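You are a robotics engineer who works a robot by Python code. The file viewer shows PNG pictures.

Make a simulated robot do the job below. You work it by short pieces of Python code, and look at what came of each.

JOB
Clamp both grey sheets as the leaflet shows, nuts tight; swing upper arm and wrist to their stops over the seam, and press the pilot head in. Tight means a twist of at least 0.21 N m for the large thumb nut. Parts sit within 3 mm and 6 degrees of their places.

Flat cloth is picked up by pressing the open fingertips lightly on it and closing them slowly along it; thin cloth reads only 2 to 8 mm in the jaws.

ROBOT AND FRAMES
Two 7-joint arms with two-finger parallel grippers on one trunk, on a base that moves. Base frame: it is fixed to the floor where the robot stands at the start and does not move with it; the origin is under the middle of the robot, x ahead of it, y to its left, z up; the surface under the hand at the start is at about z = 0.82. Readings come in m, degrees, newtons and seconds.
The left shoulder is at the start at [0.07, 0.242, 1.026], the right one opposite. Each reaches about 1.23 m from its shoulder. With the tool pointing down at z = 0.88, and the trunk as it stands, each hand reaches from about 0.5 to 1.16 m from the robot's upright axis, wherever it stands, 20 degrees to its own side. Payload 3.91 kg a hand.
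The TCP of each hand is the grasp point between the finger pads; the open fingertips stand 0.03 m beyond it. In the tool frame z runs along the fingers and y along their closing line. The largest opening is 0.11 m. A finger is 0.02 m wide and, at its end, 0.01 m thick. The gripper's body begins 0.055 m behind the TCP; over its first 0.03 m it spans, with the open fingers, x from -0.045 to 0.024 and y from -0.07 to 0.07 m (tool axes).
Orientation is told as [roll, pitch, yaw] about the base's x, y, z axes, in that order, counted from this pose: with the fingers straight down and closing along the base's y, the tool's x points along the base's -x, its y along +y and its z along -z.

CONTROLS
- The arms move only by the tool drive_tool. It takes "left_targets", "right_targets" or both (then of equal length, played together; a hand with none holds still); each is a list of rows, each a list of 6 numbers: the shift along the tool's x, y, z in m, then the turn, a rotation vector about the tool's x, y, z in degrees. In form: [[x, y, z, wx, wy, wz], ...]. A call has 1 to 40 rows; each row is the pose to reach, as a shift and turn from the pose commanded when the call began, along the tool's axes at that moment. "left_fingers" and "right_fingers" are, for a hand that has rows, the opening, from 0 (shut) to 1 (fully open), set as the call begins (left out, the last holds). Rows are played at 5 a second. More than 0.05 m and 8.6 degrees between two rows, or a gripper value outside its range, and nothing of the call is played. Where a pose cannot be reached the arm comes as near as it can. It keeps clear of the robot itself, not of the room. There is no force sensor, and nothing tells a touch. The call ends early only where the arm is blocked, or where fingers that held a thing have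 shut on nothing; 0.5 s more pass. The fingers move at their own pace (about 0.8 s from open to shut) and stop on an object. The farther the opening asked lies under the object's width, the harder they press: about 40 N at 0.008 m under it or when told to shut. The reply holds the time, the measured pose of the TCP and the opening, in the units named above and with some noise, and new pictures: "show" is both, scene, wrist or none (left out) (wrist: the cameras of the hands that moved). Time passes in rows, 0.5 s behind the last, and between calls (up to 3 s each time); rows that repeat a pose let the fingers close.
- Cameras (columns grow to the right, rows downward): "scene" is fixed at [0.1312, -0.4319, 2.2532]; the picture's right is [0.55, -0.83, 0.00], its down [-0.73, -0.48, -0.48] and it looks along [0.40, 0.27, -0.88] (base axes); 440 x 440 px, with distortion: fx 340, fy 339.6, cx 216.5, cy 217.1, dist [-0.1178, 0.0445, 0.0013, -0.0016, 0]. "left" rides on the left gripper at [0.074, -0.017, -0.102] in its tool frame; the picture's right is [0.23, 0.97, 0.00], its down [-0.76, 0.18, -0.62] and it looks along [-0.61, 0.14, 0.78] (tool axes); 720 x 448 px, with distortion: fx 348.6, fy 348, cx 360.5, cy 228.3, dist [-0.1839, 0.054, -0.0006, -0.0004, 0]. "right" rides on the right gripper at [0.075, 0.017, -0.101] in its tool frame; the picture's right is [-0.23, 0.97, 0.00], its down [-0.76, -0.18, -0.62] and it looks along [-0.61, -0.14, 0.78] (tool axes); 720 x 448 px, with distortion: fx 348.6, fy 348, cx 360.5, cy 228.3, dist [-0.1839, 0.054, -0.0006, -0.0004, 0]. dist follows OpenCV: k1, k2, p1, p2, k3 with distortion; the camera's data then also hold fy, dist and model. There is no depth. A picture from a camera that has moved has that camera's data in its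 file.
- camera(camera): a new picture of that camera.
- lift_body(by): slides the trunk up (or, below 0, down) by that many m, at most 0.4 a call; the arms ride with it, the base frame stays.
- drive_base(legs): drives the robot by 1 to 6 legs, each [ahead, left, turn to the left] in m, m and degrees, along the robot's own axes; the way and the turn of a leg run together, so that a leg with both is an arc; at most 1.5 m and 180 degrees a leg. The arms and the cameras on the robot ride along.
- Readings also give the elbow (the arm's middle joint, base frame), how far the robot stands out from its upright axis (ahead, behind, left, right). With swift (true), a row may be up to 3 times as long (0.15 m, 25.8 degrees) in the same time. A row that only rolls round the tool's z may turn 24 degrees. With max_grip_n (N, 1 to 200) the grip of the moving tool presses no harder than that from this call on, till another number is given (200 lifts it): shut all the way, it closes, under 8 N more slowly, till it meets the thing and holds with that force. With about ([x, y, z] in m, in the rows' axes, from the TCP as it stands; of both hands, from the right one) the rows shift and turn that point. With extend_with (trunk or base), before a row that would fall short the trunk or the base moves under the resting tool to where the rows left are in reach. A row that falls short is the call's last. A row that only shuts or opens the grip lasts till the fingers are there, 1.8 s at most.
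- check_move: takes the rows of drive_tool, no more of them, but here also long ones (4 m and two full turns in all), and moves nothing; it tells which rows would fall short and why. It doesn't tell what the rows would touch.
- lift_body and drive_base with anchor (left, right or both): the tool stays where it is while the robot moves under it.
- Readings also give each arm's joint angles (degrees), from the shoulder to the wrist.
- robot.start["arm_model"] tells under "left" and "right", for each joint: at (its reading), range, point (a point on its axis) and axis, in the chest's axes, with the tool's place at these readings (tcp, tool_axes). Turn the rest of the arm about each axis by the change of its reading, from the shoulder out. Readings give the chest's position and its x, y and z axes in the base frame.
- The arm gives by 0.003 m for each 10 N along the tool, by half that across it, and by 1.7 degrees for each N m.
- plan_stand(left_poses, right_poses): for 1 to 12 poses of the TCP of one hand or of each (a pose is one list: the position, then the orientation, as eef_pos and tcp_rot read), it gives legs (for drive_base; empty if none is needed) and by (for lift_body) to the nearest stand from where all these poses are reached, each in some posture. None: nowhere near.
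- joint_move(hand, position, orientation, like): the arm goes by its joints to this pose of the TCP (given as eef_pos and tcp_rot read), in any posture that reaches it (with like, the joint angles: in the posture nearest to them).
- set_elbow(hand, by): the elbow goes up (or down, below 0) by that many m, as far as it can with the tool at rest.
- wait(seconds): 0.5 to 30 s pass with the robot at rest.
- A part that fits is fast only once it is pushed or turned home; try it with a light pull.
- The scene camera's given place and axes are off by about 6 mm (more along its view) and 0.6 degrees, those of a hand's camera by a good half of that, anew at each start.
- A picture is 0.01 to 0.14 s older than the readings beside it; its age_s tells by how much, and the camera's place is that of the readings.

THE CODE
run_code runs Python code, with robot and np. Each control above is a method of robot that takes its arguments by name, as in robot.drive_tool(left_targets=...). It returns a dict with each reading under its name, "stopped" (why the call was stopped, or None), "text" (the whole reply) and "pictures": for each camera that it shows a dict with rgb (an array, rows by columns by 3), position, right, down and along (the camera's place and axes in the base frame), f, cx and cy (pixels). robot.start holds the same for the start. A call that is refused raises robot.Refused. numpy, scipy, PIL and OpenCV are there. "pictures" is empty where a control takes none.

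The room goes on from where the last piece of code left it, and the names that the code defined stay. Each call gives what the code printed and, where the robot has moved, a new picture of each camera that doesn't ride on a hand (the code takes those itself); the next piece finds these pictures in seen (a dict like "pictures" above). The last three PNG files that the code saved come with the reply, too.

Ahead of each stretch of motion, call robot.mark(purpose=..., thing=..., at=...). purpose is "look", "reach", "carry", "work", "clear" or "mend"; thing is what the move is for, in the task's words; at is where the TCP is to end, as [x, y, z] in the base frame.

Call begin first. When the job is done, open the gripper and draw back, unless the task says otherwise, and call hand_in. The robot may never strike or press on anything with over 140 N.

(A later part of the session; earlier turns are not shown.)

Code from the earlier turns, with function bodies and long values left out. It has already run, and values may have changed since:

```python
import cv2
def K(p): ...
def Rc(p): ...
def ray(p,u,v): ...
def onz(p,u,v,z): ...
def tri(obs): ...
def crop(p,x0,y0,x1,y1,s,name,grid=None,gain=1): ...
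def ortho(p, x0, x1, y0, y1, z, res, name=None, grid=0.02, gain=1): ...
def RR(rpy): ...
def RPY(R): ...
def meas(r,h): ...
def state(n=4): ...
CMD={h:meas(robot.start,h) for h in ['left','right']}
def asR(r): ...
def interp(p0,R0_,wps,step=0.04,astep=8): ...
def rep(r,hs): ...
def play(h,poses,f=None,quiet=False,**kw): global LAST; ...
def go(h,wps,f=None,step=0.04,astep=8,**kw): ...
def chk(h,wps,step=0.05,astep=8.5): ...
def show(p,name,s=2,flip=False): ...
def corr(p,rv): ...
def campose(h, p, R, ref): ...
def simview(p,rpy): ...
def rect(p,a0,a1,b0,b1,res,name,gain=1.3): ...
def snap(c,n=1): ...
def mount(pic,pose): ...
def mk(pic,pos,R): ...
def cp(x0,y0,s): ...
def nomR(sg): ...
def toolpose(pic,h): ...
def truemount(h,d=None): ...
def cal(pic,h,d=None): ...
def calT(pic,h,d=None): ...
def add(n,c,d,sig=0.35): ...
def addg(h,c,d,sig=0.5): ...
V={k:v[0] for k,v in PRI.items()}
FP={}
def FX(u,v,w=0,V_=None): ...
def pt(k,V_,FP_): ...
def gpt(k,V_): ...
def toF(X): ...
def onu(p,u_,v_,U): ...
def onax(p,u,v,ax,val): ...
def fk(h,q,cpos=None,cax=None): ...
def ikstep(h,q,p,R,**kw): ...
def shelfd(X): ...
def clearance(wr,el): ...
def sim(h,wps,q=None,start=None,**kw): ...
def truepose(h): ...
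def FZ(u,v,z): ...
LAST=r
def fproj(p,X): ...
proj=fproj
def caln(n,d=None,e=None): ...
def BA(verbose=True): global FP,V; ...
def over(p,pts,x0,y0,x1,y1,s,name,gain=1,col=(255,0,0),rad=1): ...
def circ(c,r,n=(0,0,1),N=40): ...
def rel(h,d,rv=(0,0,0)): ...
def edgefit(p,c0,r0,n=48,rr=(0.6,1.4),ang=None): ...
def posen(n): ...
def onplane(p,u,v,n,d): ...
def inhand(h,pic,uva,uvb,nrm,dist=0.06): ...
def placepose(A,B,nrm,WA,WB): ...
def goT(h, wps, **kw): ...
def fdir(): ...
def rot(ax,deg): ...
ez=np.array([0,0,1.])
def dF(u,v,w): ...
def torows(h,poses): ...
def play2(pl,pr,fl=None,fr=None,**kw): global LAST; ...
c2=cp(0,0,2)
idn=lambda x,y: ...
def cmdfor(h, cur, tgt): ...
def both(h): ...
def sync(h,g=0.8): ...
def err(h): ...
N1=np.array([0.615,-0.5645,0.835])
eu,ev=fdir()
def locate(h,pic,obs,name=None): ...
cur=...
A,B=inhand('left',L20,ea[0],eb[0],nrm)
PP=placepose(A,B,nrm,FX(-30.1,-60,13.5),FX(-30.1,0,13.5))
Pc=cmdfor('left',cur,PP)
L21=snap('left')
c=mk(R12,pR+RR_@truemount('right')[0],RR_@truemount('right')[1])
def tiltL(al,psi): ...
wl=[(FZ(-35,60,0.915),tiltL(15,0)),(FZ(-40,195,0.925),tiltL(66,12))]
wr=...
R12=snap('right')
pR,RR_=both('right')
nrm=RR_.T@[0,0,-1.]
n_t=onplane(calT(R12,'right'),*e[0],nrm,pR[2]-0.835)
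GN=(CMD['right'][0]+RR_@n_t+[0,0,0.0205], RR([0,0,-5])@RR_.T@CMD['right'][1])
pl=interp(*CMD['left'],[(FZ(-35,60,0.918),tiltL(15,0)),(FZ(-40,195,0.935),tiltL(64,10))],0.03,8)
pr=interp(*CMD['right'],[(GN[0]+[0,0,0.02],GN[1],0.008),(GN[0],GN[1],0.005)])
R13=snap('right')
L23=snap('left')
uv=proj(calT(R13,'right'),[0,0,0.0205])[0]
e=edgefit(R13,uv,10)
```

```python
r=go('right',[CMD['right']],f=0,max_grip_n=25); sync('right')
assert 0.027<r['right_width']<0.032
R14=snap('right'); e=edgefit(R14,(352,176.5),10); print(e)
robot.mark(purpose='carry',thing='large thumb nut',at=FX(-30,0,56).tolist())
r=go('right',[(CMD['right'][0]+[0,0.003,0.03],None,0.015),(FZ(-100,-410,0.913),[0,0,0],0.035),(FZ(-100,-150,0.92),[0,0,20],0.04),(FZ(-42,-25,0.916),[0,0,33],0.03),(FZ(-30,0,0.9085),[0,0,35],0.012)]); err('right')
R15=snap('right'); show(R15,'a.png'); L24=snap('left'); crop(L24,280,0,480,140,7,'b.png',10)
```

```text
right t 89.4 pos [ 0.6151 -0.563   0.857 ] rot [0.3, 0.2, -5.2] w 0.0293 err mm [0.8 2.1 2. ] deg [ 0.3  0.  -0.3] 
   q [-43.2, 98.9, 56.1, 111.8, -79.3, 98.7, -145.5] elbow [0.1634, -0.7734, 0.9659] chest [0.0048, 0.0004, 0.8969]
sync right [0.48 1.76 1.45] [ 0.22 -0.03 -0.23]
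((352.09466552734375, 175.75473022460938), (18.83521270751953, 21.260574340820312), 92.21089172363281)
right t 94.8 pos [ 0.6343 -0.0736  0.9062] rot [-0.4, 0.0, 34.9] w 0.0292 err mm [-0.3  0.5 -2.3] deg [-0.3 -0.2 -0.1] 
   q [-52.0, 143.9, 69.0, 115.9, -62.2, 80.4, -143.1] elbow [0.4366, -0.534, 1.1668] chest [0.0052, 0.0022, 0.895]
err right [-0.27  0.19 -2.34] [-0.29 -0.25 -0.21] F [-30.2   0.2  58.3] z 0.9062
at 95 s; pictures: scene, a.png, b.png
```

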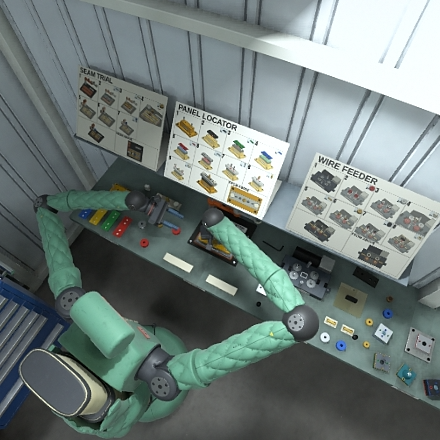

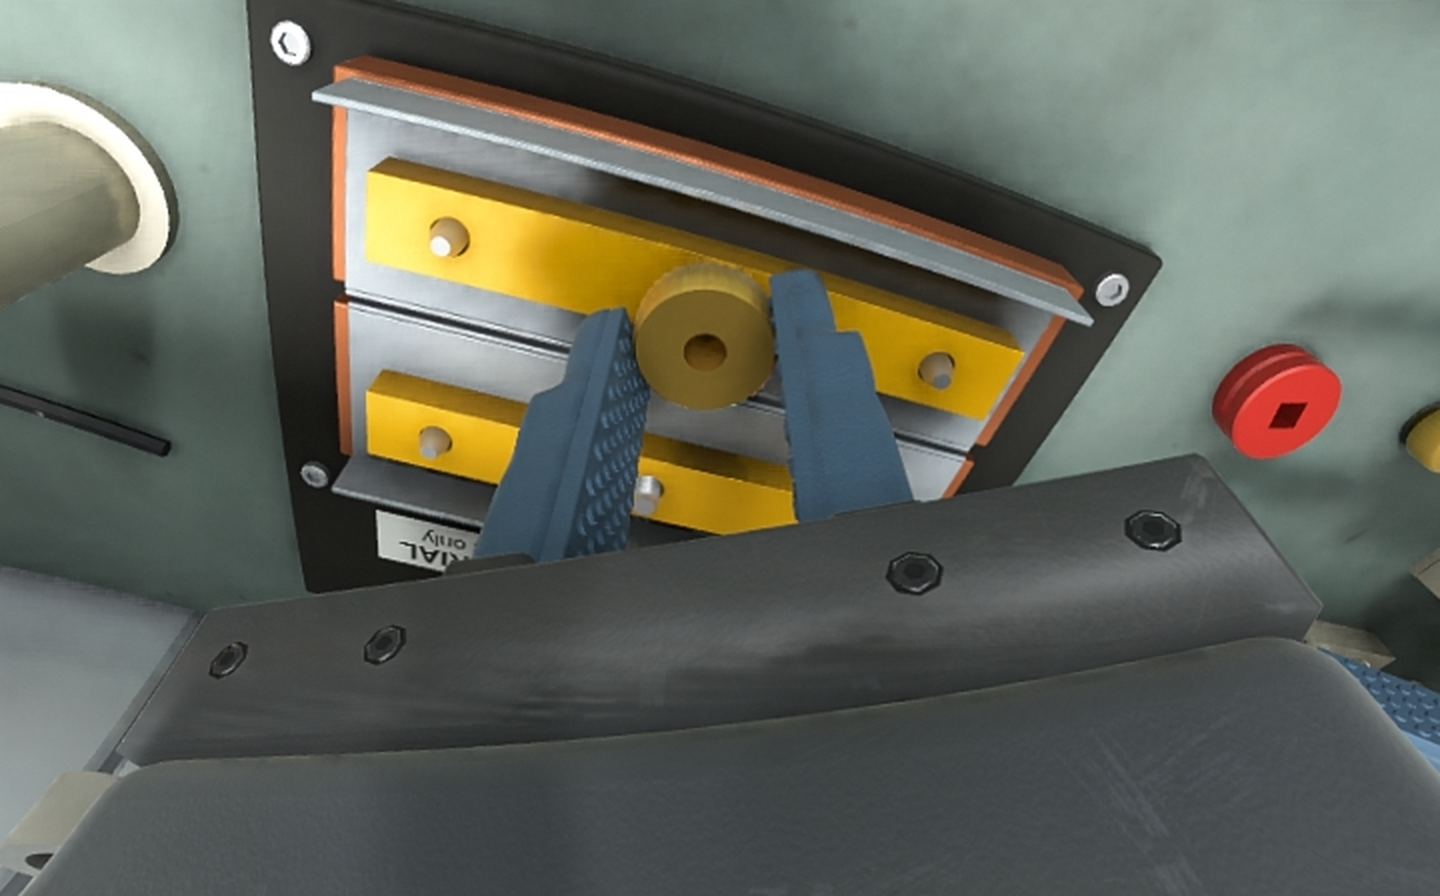

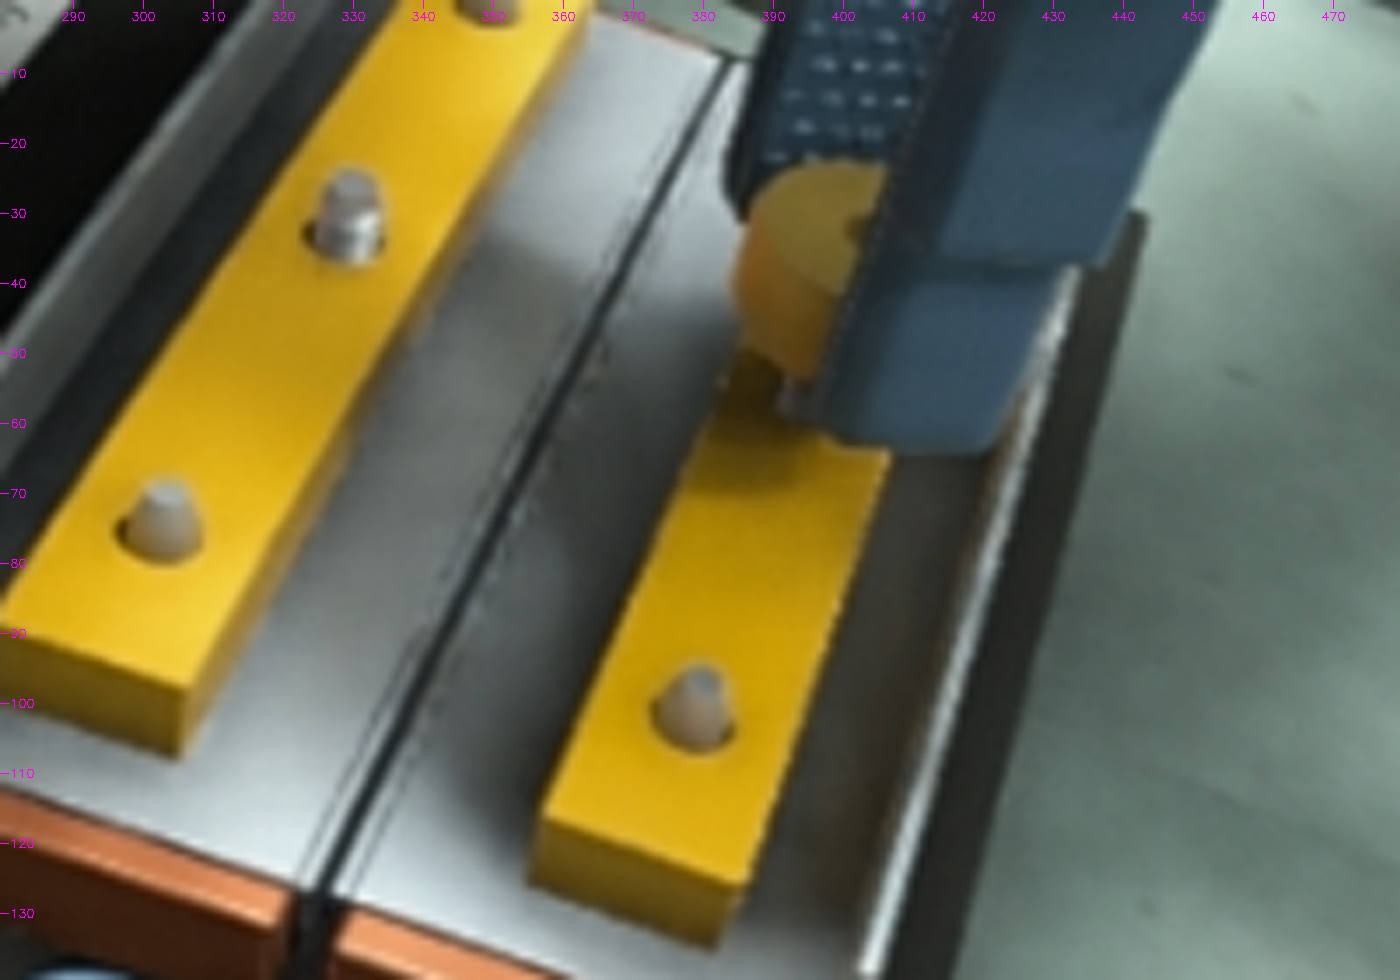

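```python
R15=snap('right')
obs=[(k,edgefit(R15,c2(*xy),r0,rr=(0.6,1.35))[0]) for k,xy,r0 in [(('t',-1,-1),(441,247),5),(('t',-1,1),(941,380),4.5)]]
obs+=[(('t',1,-1),c2(428,452)),(('t',1,0),c2(645,507)),('scrFR',c2(290,43)),('scrFL',c2(1113,290)),('lab3',c2(375,509))]; print(obs)
cur,c=locate('right',R15,obs)
e=edgefit(R15,(352,176),10); print(e); T=calT(R15,'right')
for z in [0.019,0.0205,0.022]:
    n=onax(T,*e[0],2,z); print(n*1000,toF(cur[0]+cur[1]@n))
def onv(p,u_,v_,Vv):
    o=p['position'];d=ray(p,u_,v_);a=toF(o);b=toF(o+d)-a; return o+d*(Vv-a[1])/b[1]
print('lip',toF(onv(c,*c2(313,95),-90.5)),toF(onv(c,*c2(1092,323),89.5)),'bar',toF(onv(c,*c2(367,171),-80)),toF(onv(c,*c2(1023,351),80)))
n=onax(T,*e[0],2,0.0205)
over(T,[circ(n,0.014,N=80),circ(n+[0,0,0.001],0.015,N=80),circ(n+[0,0,0.013],0.015,N=80)],300,120,410,220,9,'a.png')
over(c,[np.vstack([circ(FX(a*30.1,b*60,V['ph'] if b else V['sh']),0.0022 if b else 0.003,N=12) for a in(-1,1) for b in (-1,0,1)])],190,90,500,270,4,'b.png')
```

```text
[(('t', -1, -1), (219.65289306640625, 122.8155517578125)), (('t', -1, 1), (470.4716491699219, 190.46006774902344)), (('t', 1, -1), (213.5, 225.5)), (('t', 1, 0), (322.0, 253.0)), ('scrFR', (144.5, 21.0)), ('scrFL', (556.0, 144.5)), ('lab3', (187.0, 254.0))]
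locate [-0.23  0.62 -0.52 -0.01 -0.09  0.01] res px [ 0.2 -0.3  0.1 -0.4  0.4  0.1 -0.4 -0.7 -0.1  0.3  0.1  0.7 -0.4  0.7]
((352.03326416015625, 175.82974243164062), (18.815629959106445, 21.53413200378418), 91.96910095214844)
[ 1.0244  0.1103 19.    ] [-31.2614   0.335   38.7822]
[ 0.1856 -0.1217 20.5   ] [-30.4088   0.5364  37.2856]
[-0.6531 -0.3538 22.    ] [-29.5562   0.7379  35.789 ]
lip [-55.6316 -90.5     17.1101] [-55.6531  89.5     17.1672] bar [-40.5875 -80.      13.3362] [-41.111   80.      12.2589]
at 95 s; pictures: a.png, b.png
```

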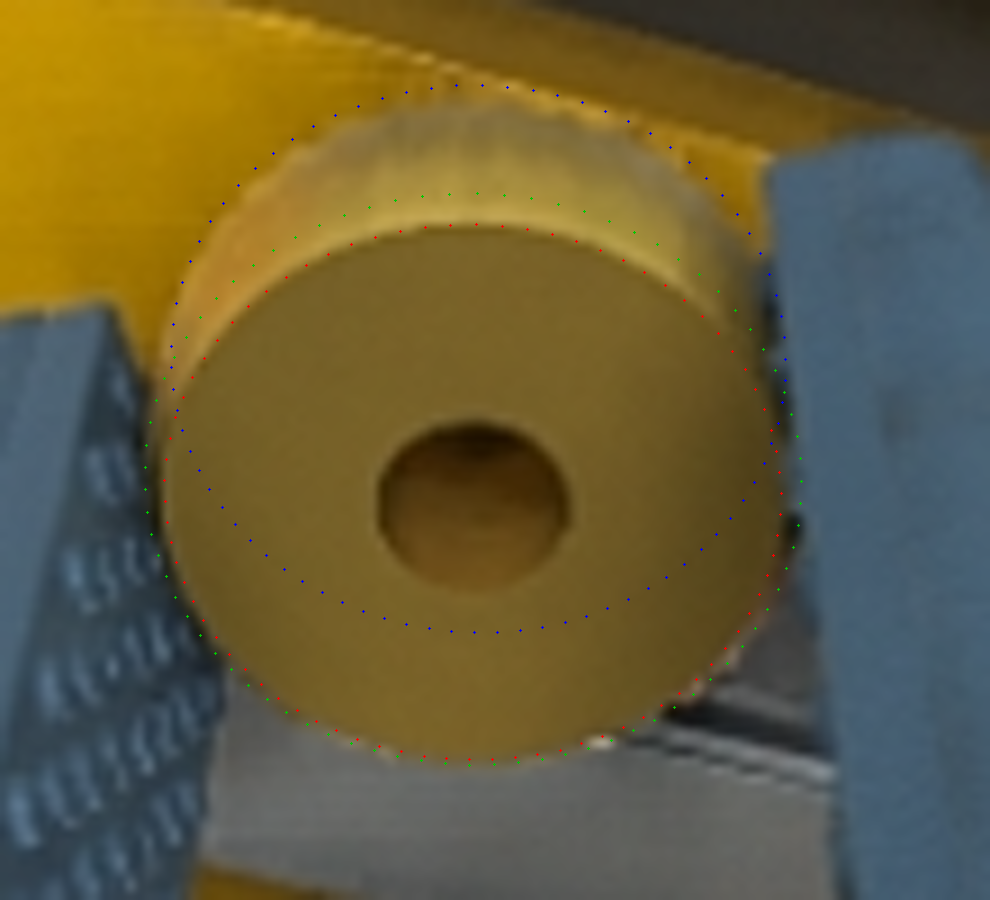

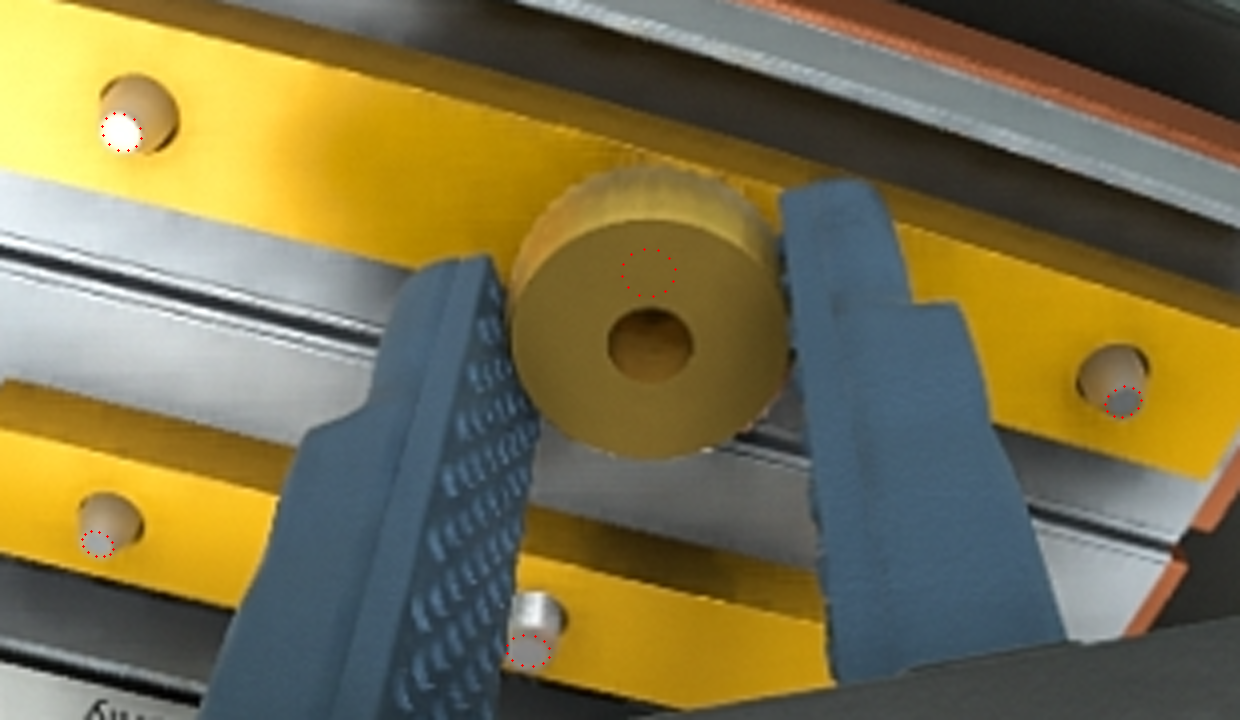

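```python
Pc=cmdfor('right',cur,(FX(-30.1,0,toF(cur[0])[2]),RR([0,0,35])))
robot.mark(purpose='carry',thing='large thumb nut',at=FX(-30.1,0,52).tolist())
r=go('right',[(Pc[0]-[0,0,0.0015],Pc[1],0.002),(Pc[0]-[0,0,0.006],Pc[1],0.0015)]); err('right')
REFS=[(R15,c)]
def feats():
    return [FX(a*V['pu'],b*V['pv'],V['ph']-3) for a in(-1,1) for b in(-1,1)]+[FP[k] for k in ['scrFR','scrFL','scrBL','lab1','lab2','lab3']]
def track(h,pic,ref,X=None,half=9):
    # locate the hand by matching rectified patches against a located picture of a similar pose
    p0,R0_=both(h); t,M=truemount(h); c0=mk(pic,p0+R0_@t,R0_@M); obs=[]
    for x in (X or feats()):
        ok=all(10<uv[0]<710 and 10<uv[1]<(300-0.15*(uv[0]-110) if h=='right' else 240+0.15*(uv[0]-120))-12 for uv in (proj(c0,x)[0],proj(ref,x)[0]))
        if not ok: continue
        a=half/1000;b=a+0.005;res=0.0002
        tp=ortho(ref,x[0]-a,x[0]+a,x[1]-a,x[1]+a,x[2],res,grid=0); im=ortho(c0,x[0]-b,x[0]+b,x[1]-b,x[1]+b,x[2],res,grid=0)
        m=cv2.matchTemplate(im,tp,cv2.TM_CCOEFF_NORMED); _,mx,_,(j,i)=cv2.minMaxLoc(m)
        if mx>0.8: obs.append((x,proj(c0,x+[0.005-i*res,0.005-j*res,0])[0]))
    return locate(h,pic,obs)
R16=snap('right'); cur2,c2_=track('right',R16,c); print(toF(cur2[0]),RPY(cur2[1]))
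print(edgefit(R16,(352,176),10)); show(R16,'a.png')
```

```text
right t 95.7 pos [ 0.6353 -0.0744  0.9027] rot [0.0, -0.1, 35.4] w 0.0288 err mm [0.3 0.6 0.2] deg [-0.2 -0.4  0.2] 
   q [-52.3, 143.6, 68.9, 116.0, -62.2, 80.0, -143.7] elbow [0.4381, -0.5367, 1.1658] chest [0.0052, 0.0025, 0.8951]
err right [ 0.25 -0.51 -0.03] [-0.17 -0.44  0.11] F [-29.5  -1.4  54.6] z 0.9025
locate [-0.39  1.27  0.23  0.   -0.01 -0.06] res px [ 0.  -0.1  0.3  0.2  0.1  0.1  0.   0.1 -0.1 -0.  -0.3 -0.1]
[-29.7474  -0.079   54.8372] [ 0.0437 -0.1613 35.2505]
((352.38427734375, 177.20716857910156), (18.60205078125, 21.294397354125977), 91.0273208618164)
at 96 s; pictures: scene, a.png
```

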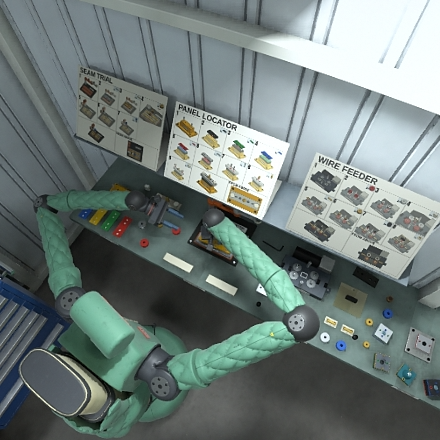

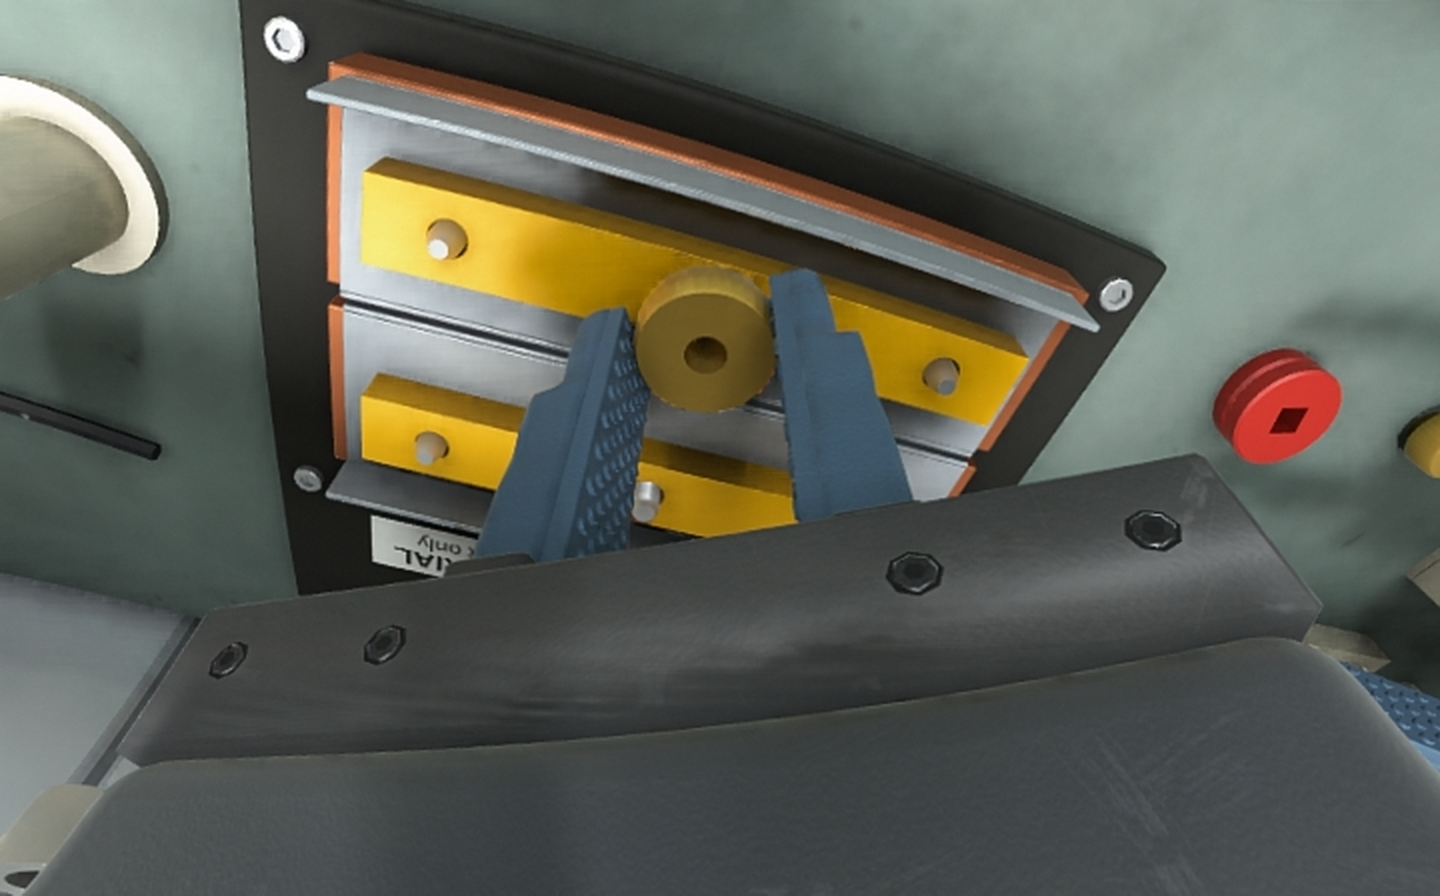

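```python
def roll(h,deg,per=24,f=None,dz=0,**kw):
    n=int(np.ceil(abs(deg)/(per-0.01))); p,R=CMD[h]
    return play(h,[(p+R[:,2]*dz*i/n,R@rot([0,0,1],deg*i/n)) for i in range(1,n+1)],f,**kw)
robot.mark(purpose='work',thing='large thumb nut',at=FX(-30.1,0,52).tolist())
r=roll('right',300,20); err('right'); print([l for l in r['text'].split('\n') if 'allow' in l])
R17=snap('right'); show(R17,'a.png'); L24=snap('left'); crop(L24,280,0,480,140,6,'b.png',10); print(edgefit(R17,(352,176),10))
```

```text
right t 99.3 pos [ 0.6343 -0.0743  0.9018] rot [-0.1, -0.2, 95.4] w 0.0288 err mm [-0.7  0.7 -0.7] deg [-0.1 -0.4  0.2] 
   q [-45.1, 146.5, 59.9, 116.1, -57.6, 73.7, 152.6] elbow [0.4111, -0.5165, 1.2152] chest [0.005, 0.0026, 0.8952]
err right [-0.26  0.21 -1.52] [-0.09 -0.35  0.08] F [-29.9  -0.6  53.1] z 0.901
["right joints allow a turn about the tool's z of: [20.0, -330.0]"]
((352.37115478515625, 177.8873291015625), (18.6413631439209, 21.32033920288086), 91.10599517822266)
at 99 s; pictures: scene, a.png, b.png
```

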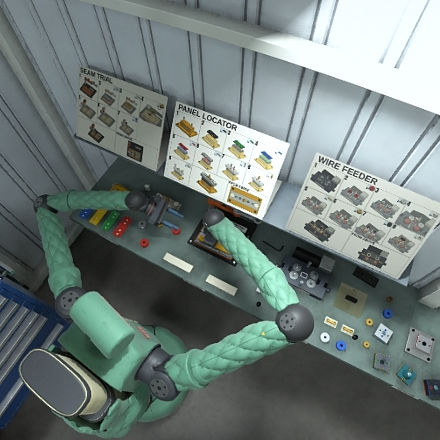

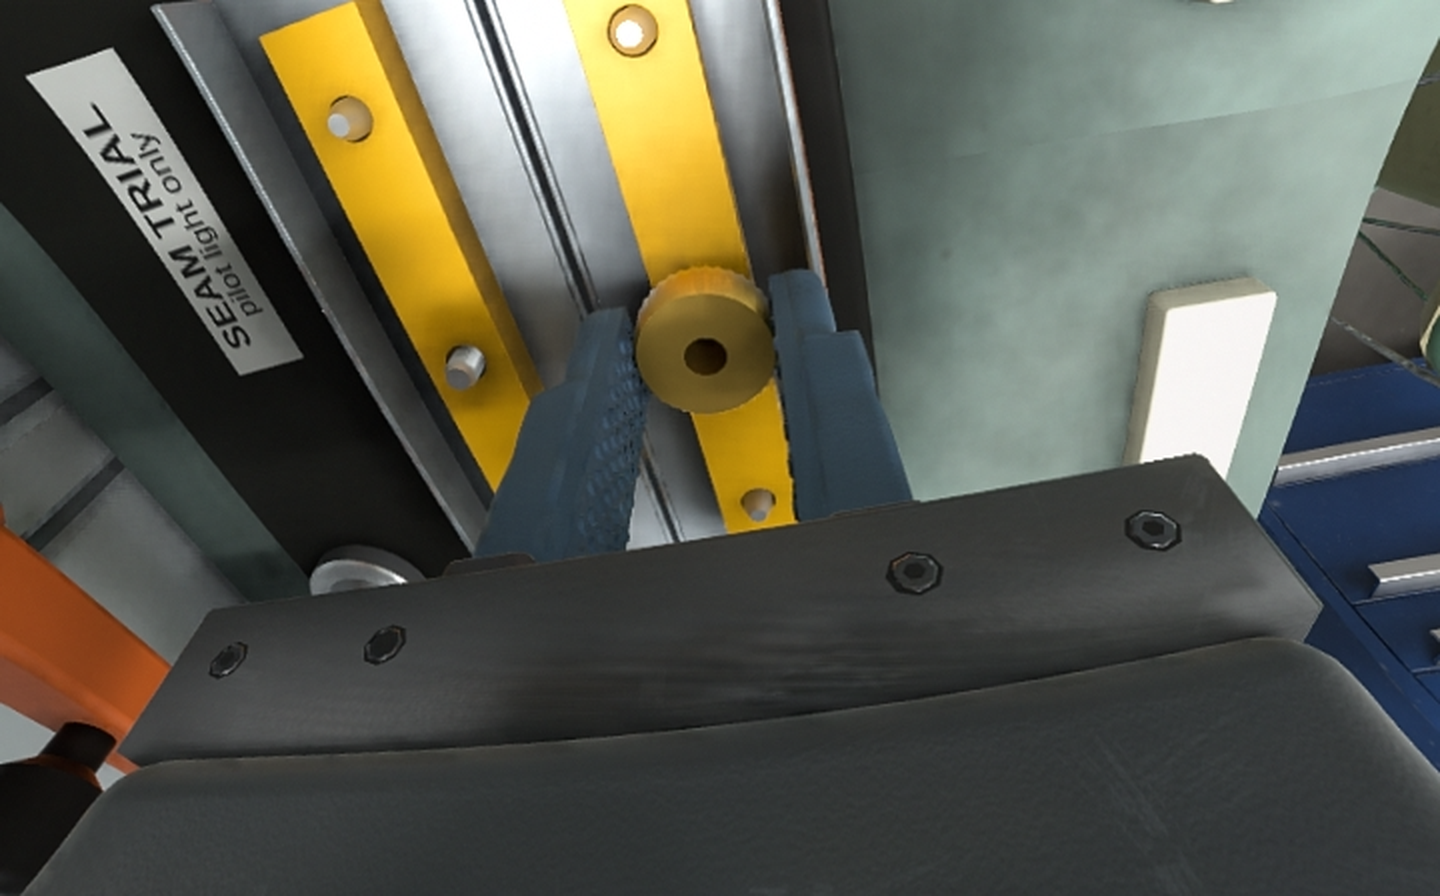

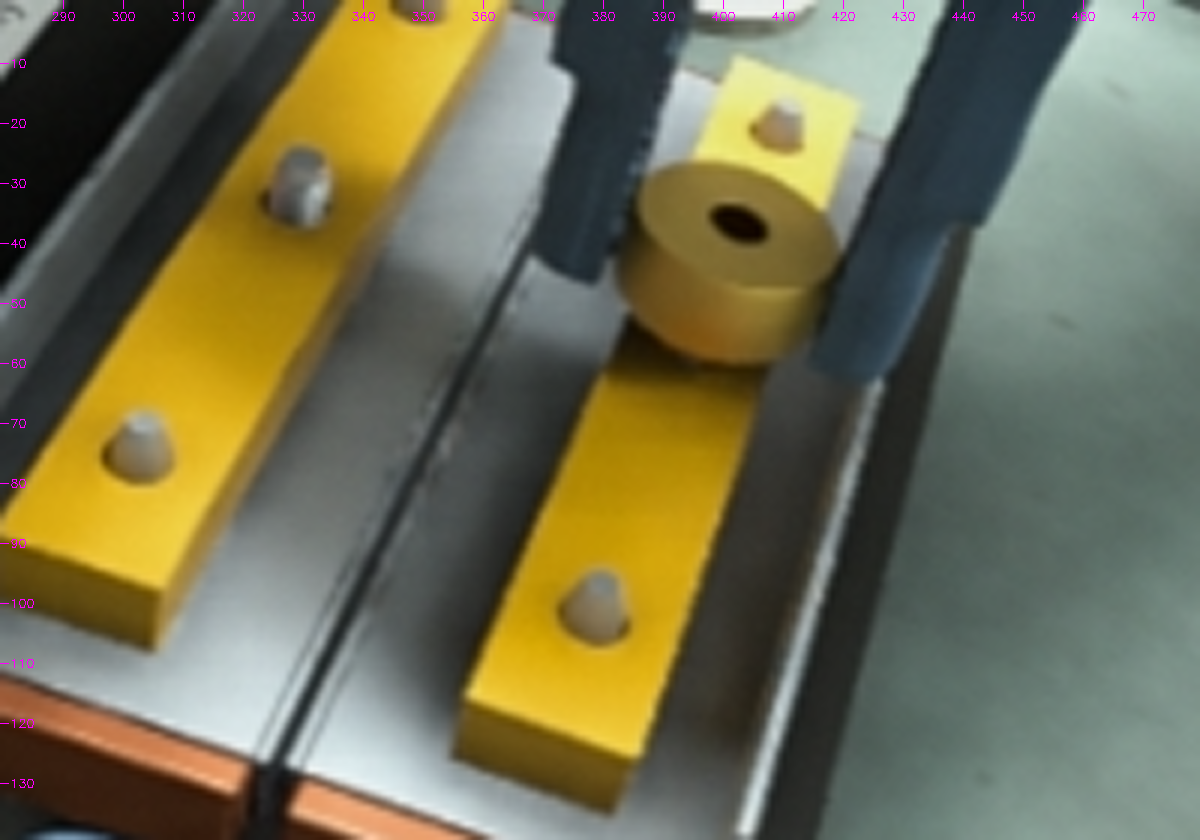

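```python
R17=snap('right')
obs=[(k,edgefit(R17,c2(*xy),r0,rr=(0.6,1.35))[0]) for k,xy,r0 in [(('t',-1,-1),(629,35),6.3),(('t',1,-1),(339,125),5.5)]]
obs+=[(('t',1,0),c2(459,378)),(('t',-1,1),c2(759,514)),('lab1',c2(304,358)),('lab2',c2(239,376)),('lab3',c2(113,47))]
curE,cE=locate('right',R17,obs); print(toF(curE[0]),RPY(curE[1]))
def axisheight(c,uv,U):
    d=ray(c,*uv);o=c['position'];a=FX(U,0,0); t=((a-o)[:2]@d[:2])/(d[:2]@d[:2]); return toF(o+t*d)
print('R',axisheight(c,(352.03,175.83),-30.1),axisheight(c2_,(352.38,177.2),-30.1),axisheight(cE,edgefit(R17,(352,176),10)[0],-30.1))
L24=snap('left'); f6=cp(280,0,6)
curL,cL=locate('left',L24,[(('t',1,0),f6(303,159)),(('t',1,1),f6(144,420)),(('t',-1,1),f6(602,581)),(('t',-1,-1),f6(787,106)),('lab1',c2(513,81)),('lab2',c2(463,67)),('scrBL',c2(414,253)),('scrFL',c2(772,378))])
print('L',axisheight(cL,f6(739,223),-30.1))
def darkhole(p,uv):
    u,v=int(round(uv[0])),int(round(uv[1])); g=p['rgb'][v-6:v+7,u-8:u+9].astype(float)[...,:2].mean(2); w=np.clip(np.median(g)*0.8-g,0,None)
    Y_,X_=np.mgrid[v-6:v+7,u-8:u+9]; return (w*X_).sum()/w.sum(),(w*Y_).sum()/w.sum()
print(darkhole(L24,f6(739,223)),f6(739,223))
over(cL,[circ(FX(-30.1,0,33.5),0.0145),circ(FX(-30.1,0,20.5),0.015)],370,15,440,80,12,'a.png',1.4)
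```

```text
locate [-0.3   0.72  0.9  -0.06 -0.03 -0.05] res px [-0.   0.2  0.4  0.2 -0.  -0.4 -0.2  0.1  0.4  0.1  0.4  0.5 -2.1 -0.8]
[-30.1552   0.1291  54.0245] [-0.0476 -0.1477 95.2324]
R [-30.2361   0.5759  36.9833] [-30.0645  -0.1354  35.811 ] [-30.1887   0.0246  35.1937]
locate [ 0.28 -0.46 -1.1  -0.03 -0.07  0.01] res px [-0.6  0.6 -0.7  0.9  0.1  1.1 -0.1 -0.1  0.4 -0.5 -0.3 -1.4  0.9 -0.5
  0.3 -0.2]
L [-30.1934  -0.0014  35.0946]
(np.float64(402.78082884097034), np.float64(36.93733153638814)) (402.6666666666667, 36.666666666666664)
at 99 s; pictures: a.png
```

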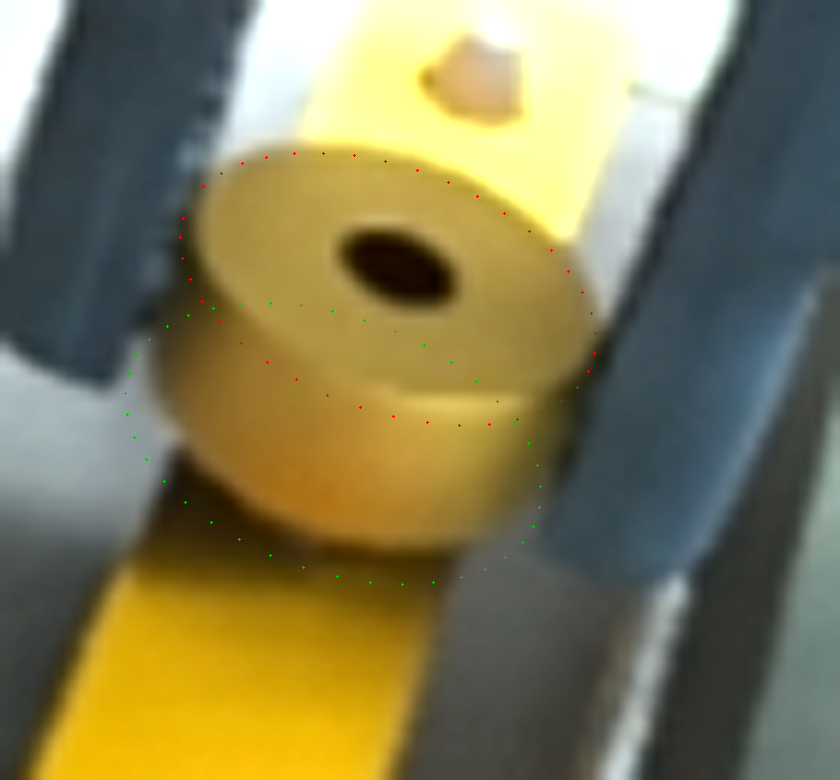

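```python
r=go('right',[(CMD['right'][0]+[0,0,0.004],None,0.002)]); err('right')
R18=snap('right'); cu,cc=track('right',R18,cE); e=edgefit(R18,(352,176),10); print(toF(cu[0]),e[0],axisheight(cc,e[0],-30.1))
def leftnut(U,wguess):
    p=snap('left'); 
    g=lambda q:cv2.cvtColor(q['rgb'][60:215,240:410],cv2.COLOR_RGB2GRAY).astype(np.float32)
    sh=cv2.phaseCorrelate(g(L24),g(p),cv2.createHanningWindow((170,155),cv2.CV_32F))[0]
    uv=darkhole(p,proj(cL,FX(U,0,wguess))[0]+sh); uv=darkhole(p,uv)
    return axisheight(cL,np.array(uv)-sh,U).round(2),np.round(sh,2)
print(leftnut(-30.1,35))
```

```text
right t 100.0 pos [ 0.6344 -0.0743  0.9018] rot [0.0, -0.1, 95.4] w 0.0288 err mm [-0.6  0.7 -4.7] deg [-0.2 -0.3  0.2] 
   q [-45.5, 146.2, 60.5, 116.1, -57.8, 74.1, 152.8] elbow [0.417, -0.5159, 1.2144] chest [0.0057, 0.0027, 0.8953]
err right [-0.19  0.22 -5.5 ] [-0.16 -0.26  0.09] F [-29.9  -0.6  53.1] z 0.901
locate [-0.28  0.72  0.91 -0.   -0.03 -0.03] res px [ 0.1  0.   0.1  0.   0.   0.1 -0.2 -0.1 -0.1  0. ]
[-30.0677   0.1246  54.0503] (352.3858642578125, 177.8867950439453) [-30.1317   0.0087  35.2324]
(array([-30.5 ,  -0.01,  35.04]), array([ 0.18, -0.12]))
at 100 s; pictures: scene
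```

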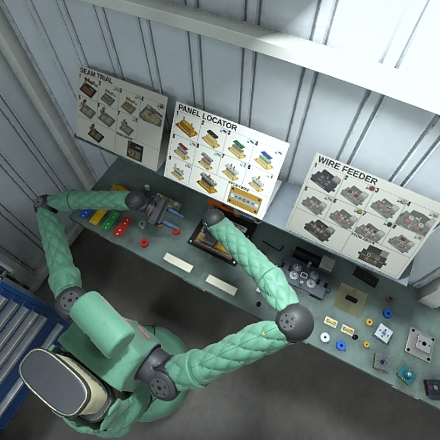

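```python
W0=CMD['right'][0][2]-0.0558   # commanded z at which the TCP stands on the copper's level
def stroke(U,top,ref,deg=311,grip=18,per=24):
    r=go('right',[CMD['right']],f=0.038,quiet=True)
    p=CMD['right'][0].copy(); p[2]=W0+max(top+18.5,50.3)/1000
    if abs(p[2]-CMD['right'][0][2])>0.0015:
        R=CMD['right'][1]; n=int(np.ceil((deg-8)/23.99))
        r=play('right',[(p,R@rot([0,0,1],-8))]+[(p,R@rot([0,0,1],-8-(deg-8)*i/n)) for i in range(1,n+1)],quiet=True)
    else: r=roll('right',-deg,quiet=True)
    assert not r['stopped']
    q0=r['right_joint angles'][6]
    r=go('right',[CMD['right']],f=0,max_grip_n=grip,quiet=True); assert 0.027<r['right_width']<0.032
    r=roll('right',deg,per,quiet=True); assert not r['stopped']
    pic=snap('right'); cu,cc=track('right',pic,ref); e=edgefit(pic,proj(cc,FX(U,0,top-1))[0],10)
    ln=leftnut(U,top-1)[0]; rn=axisheight(cc,e[0],U)
    print('t',r['time'],'q7',q0,r['right_joint angles'][6],'el',r['right_elbow'],'w',r['right_width'],'TCP',toF(cu[0]).round(2),RPY(cu[1]).round(2),'read',r['right_tcp_rot'],'nut L',ln,'R',rn.round(2))
    return (ln[2]+rn[2])/2,pic
robot.mark(purpose='work',thing='large thumb nut',at=FX(-30.1,0,52).tolist())
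top=35.1
for i in range(2):
    top,pic=stroke(-30.1,top,cE)
show(pic,'a.png'); crop(snap('left'),280,0,480,140,6,'b.png',10)
```

```text
locate [-0.17  1.73  0.46 -0.04  0.   -0.06] res px [-0.   2.5  0.  -0.2  0.3  0.   0.1  0.1 -0.2 -0.3]
t 107.9 q7 -150.2 152.7 el [0.4141, -0.5127, 1.2187] w 0.029 TCP [-29.87  -0.62  52.99] [-0.03  0.05 95.  ] read [0.0, 0.0, 95.1] nut L [-30.24  -0.    33.96] R [-29.93  -0.05  34.  ]
locate [-1.    0.53 -0.02 -0.    0.02  0.02] res px [ 0.1  0.2 -0.2 -0.4  0.2  0.   0.2  0.  -0.1  0. ]
t 115.8 q7 -149.8 153.2 el [0.4121, -0.5138, 1.2124] w 0.0291 TCP [-29.85   0.11  52.76] [ 0.08 -0.16 94.79] read [0.1, -0.1, 94.8] nut L [-30.3   -0.    33.05] R [-29.97  -0.04  33.16]
at 116 s; pictures: scene, a.png, b.png
```

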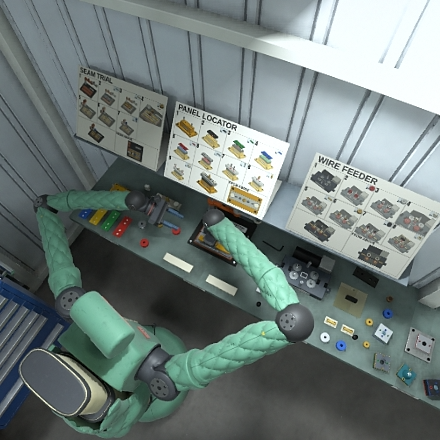

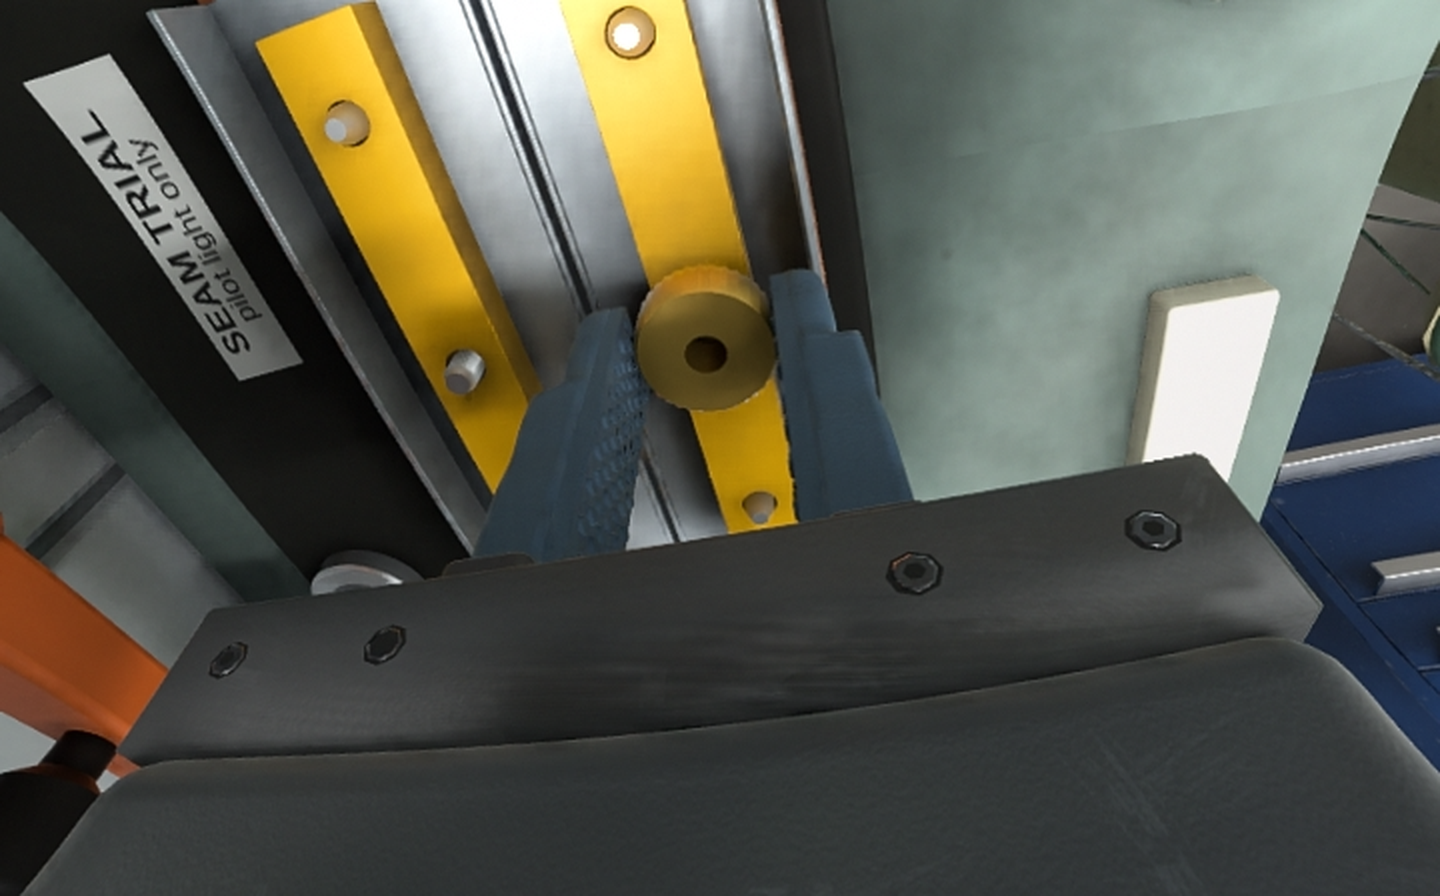

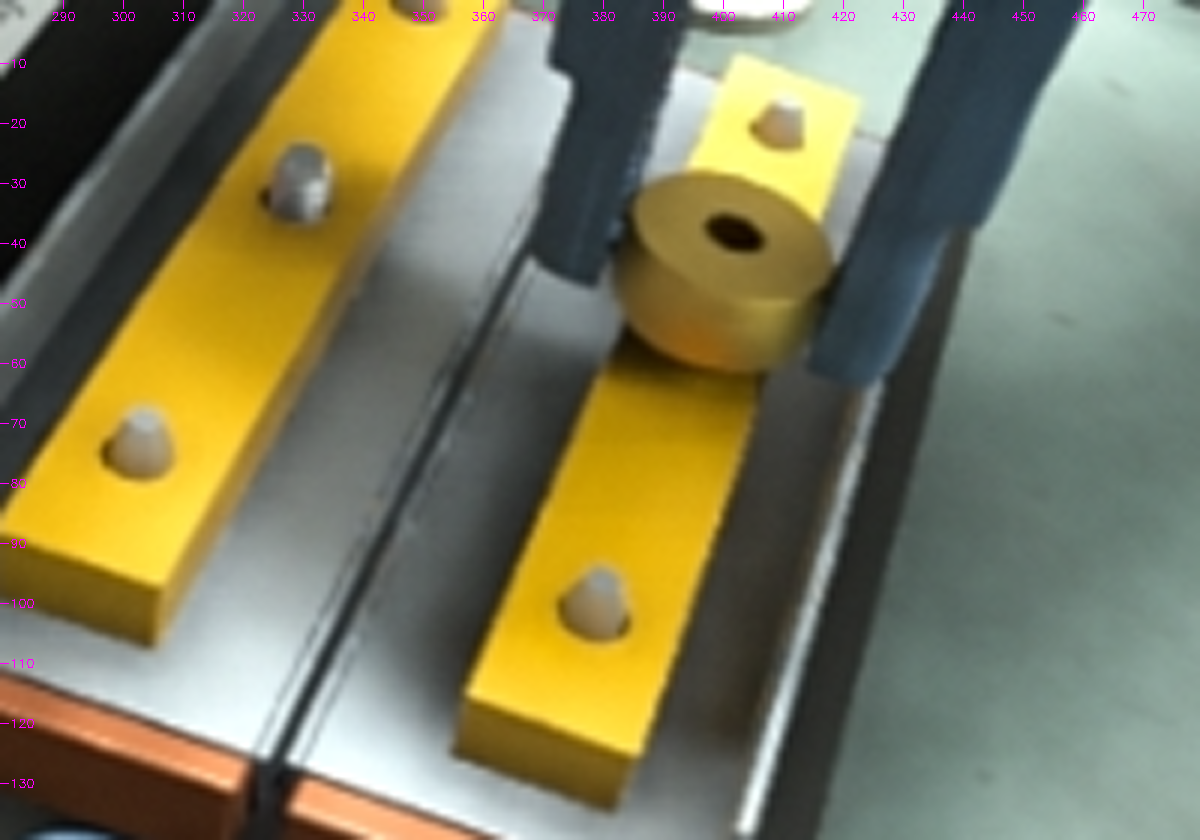

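```python
print(RPY(CMD['right'][1]))
for i in range(4):
    t0=top; top,pic=stroke(-30.1,top,cE)
    if t0-top<0.7 or LAST['right_tcp_rot'][2]>95.6: break
show(pic,'a.png'); crop(snap('left'),280,0,480,140,6,'b.png',10)
```

```text
[ 0.311  -0.3254 95.1992]
locate [-0.16  0.65  0.4  -0.03  0.   -0.07] res px [ 0.1  3.4 -0.2 -0.5  0.2 -0.1  0.  -0.  -0.2 -0. ]
t 123.9 q7 -150.3 153.4 el [0.4148, -0.5124, 1.2117] w 0.0294 TCP [-29.99  -0.61  50.68] [ 0.05  0.09 94.62] read [0.1, 0.1, 94.7] nut L [-30.53  -0.01  31.95] R [-30.12   0.01  32.08]
locate [-1.35 -0.25 -0.25 -0.06  0.02 -0.06] res px [-0.1  0.3  0.1 -0.1  0.3 -0.   0.2  0.  -0.3 -0.3]
t 131.5 q7 -149.8 152.9 el [0.4161, -0.5149, 1.2111] w 0.0295 TCP [-29.93  -0.02  51.79] [-0.25 -0.16 95.24] read [-0.3, -0.2, 95.4] nut L [-30.4   -0.    31.04] R [-29.95  -0.04  31.2 ]
locate [-0.8   1.07  0.46 -0.    0.01 -0.06] res px [ 0.   0.3 -0.1 -0.1 -0.   0.1  0.1  0.1  0.  -0.3]
t 139.2 q7 -149.9 152.6 el [0.4124, -0.5154, 1.215] w 0.0294 TCP [-30.03   0.05  52.09] [-0.09  0.02 95.27] read [-0.1, 0.0, 95.4] nut L [-30.48  -0.01  30.89] R [-30.04  -0.02  31.05]
at 139 s; pictures: scene, a.png, b.png
```

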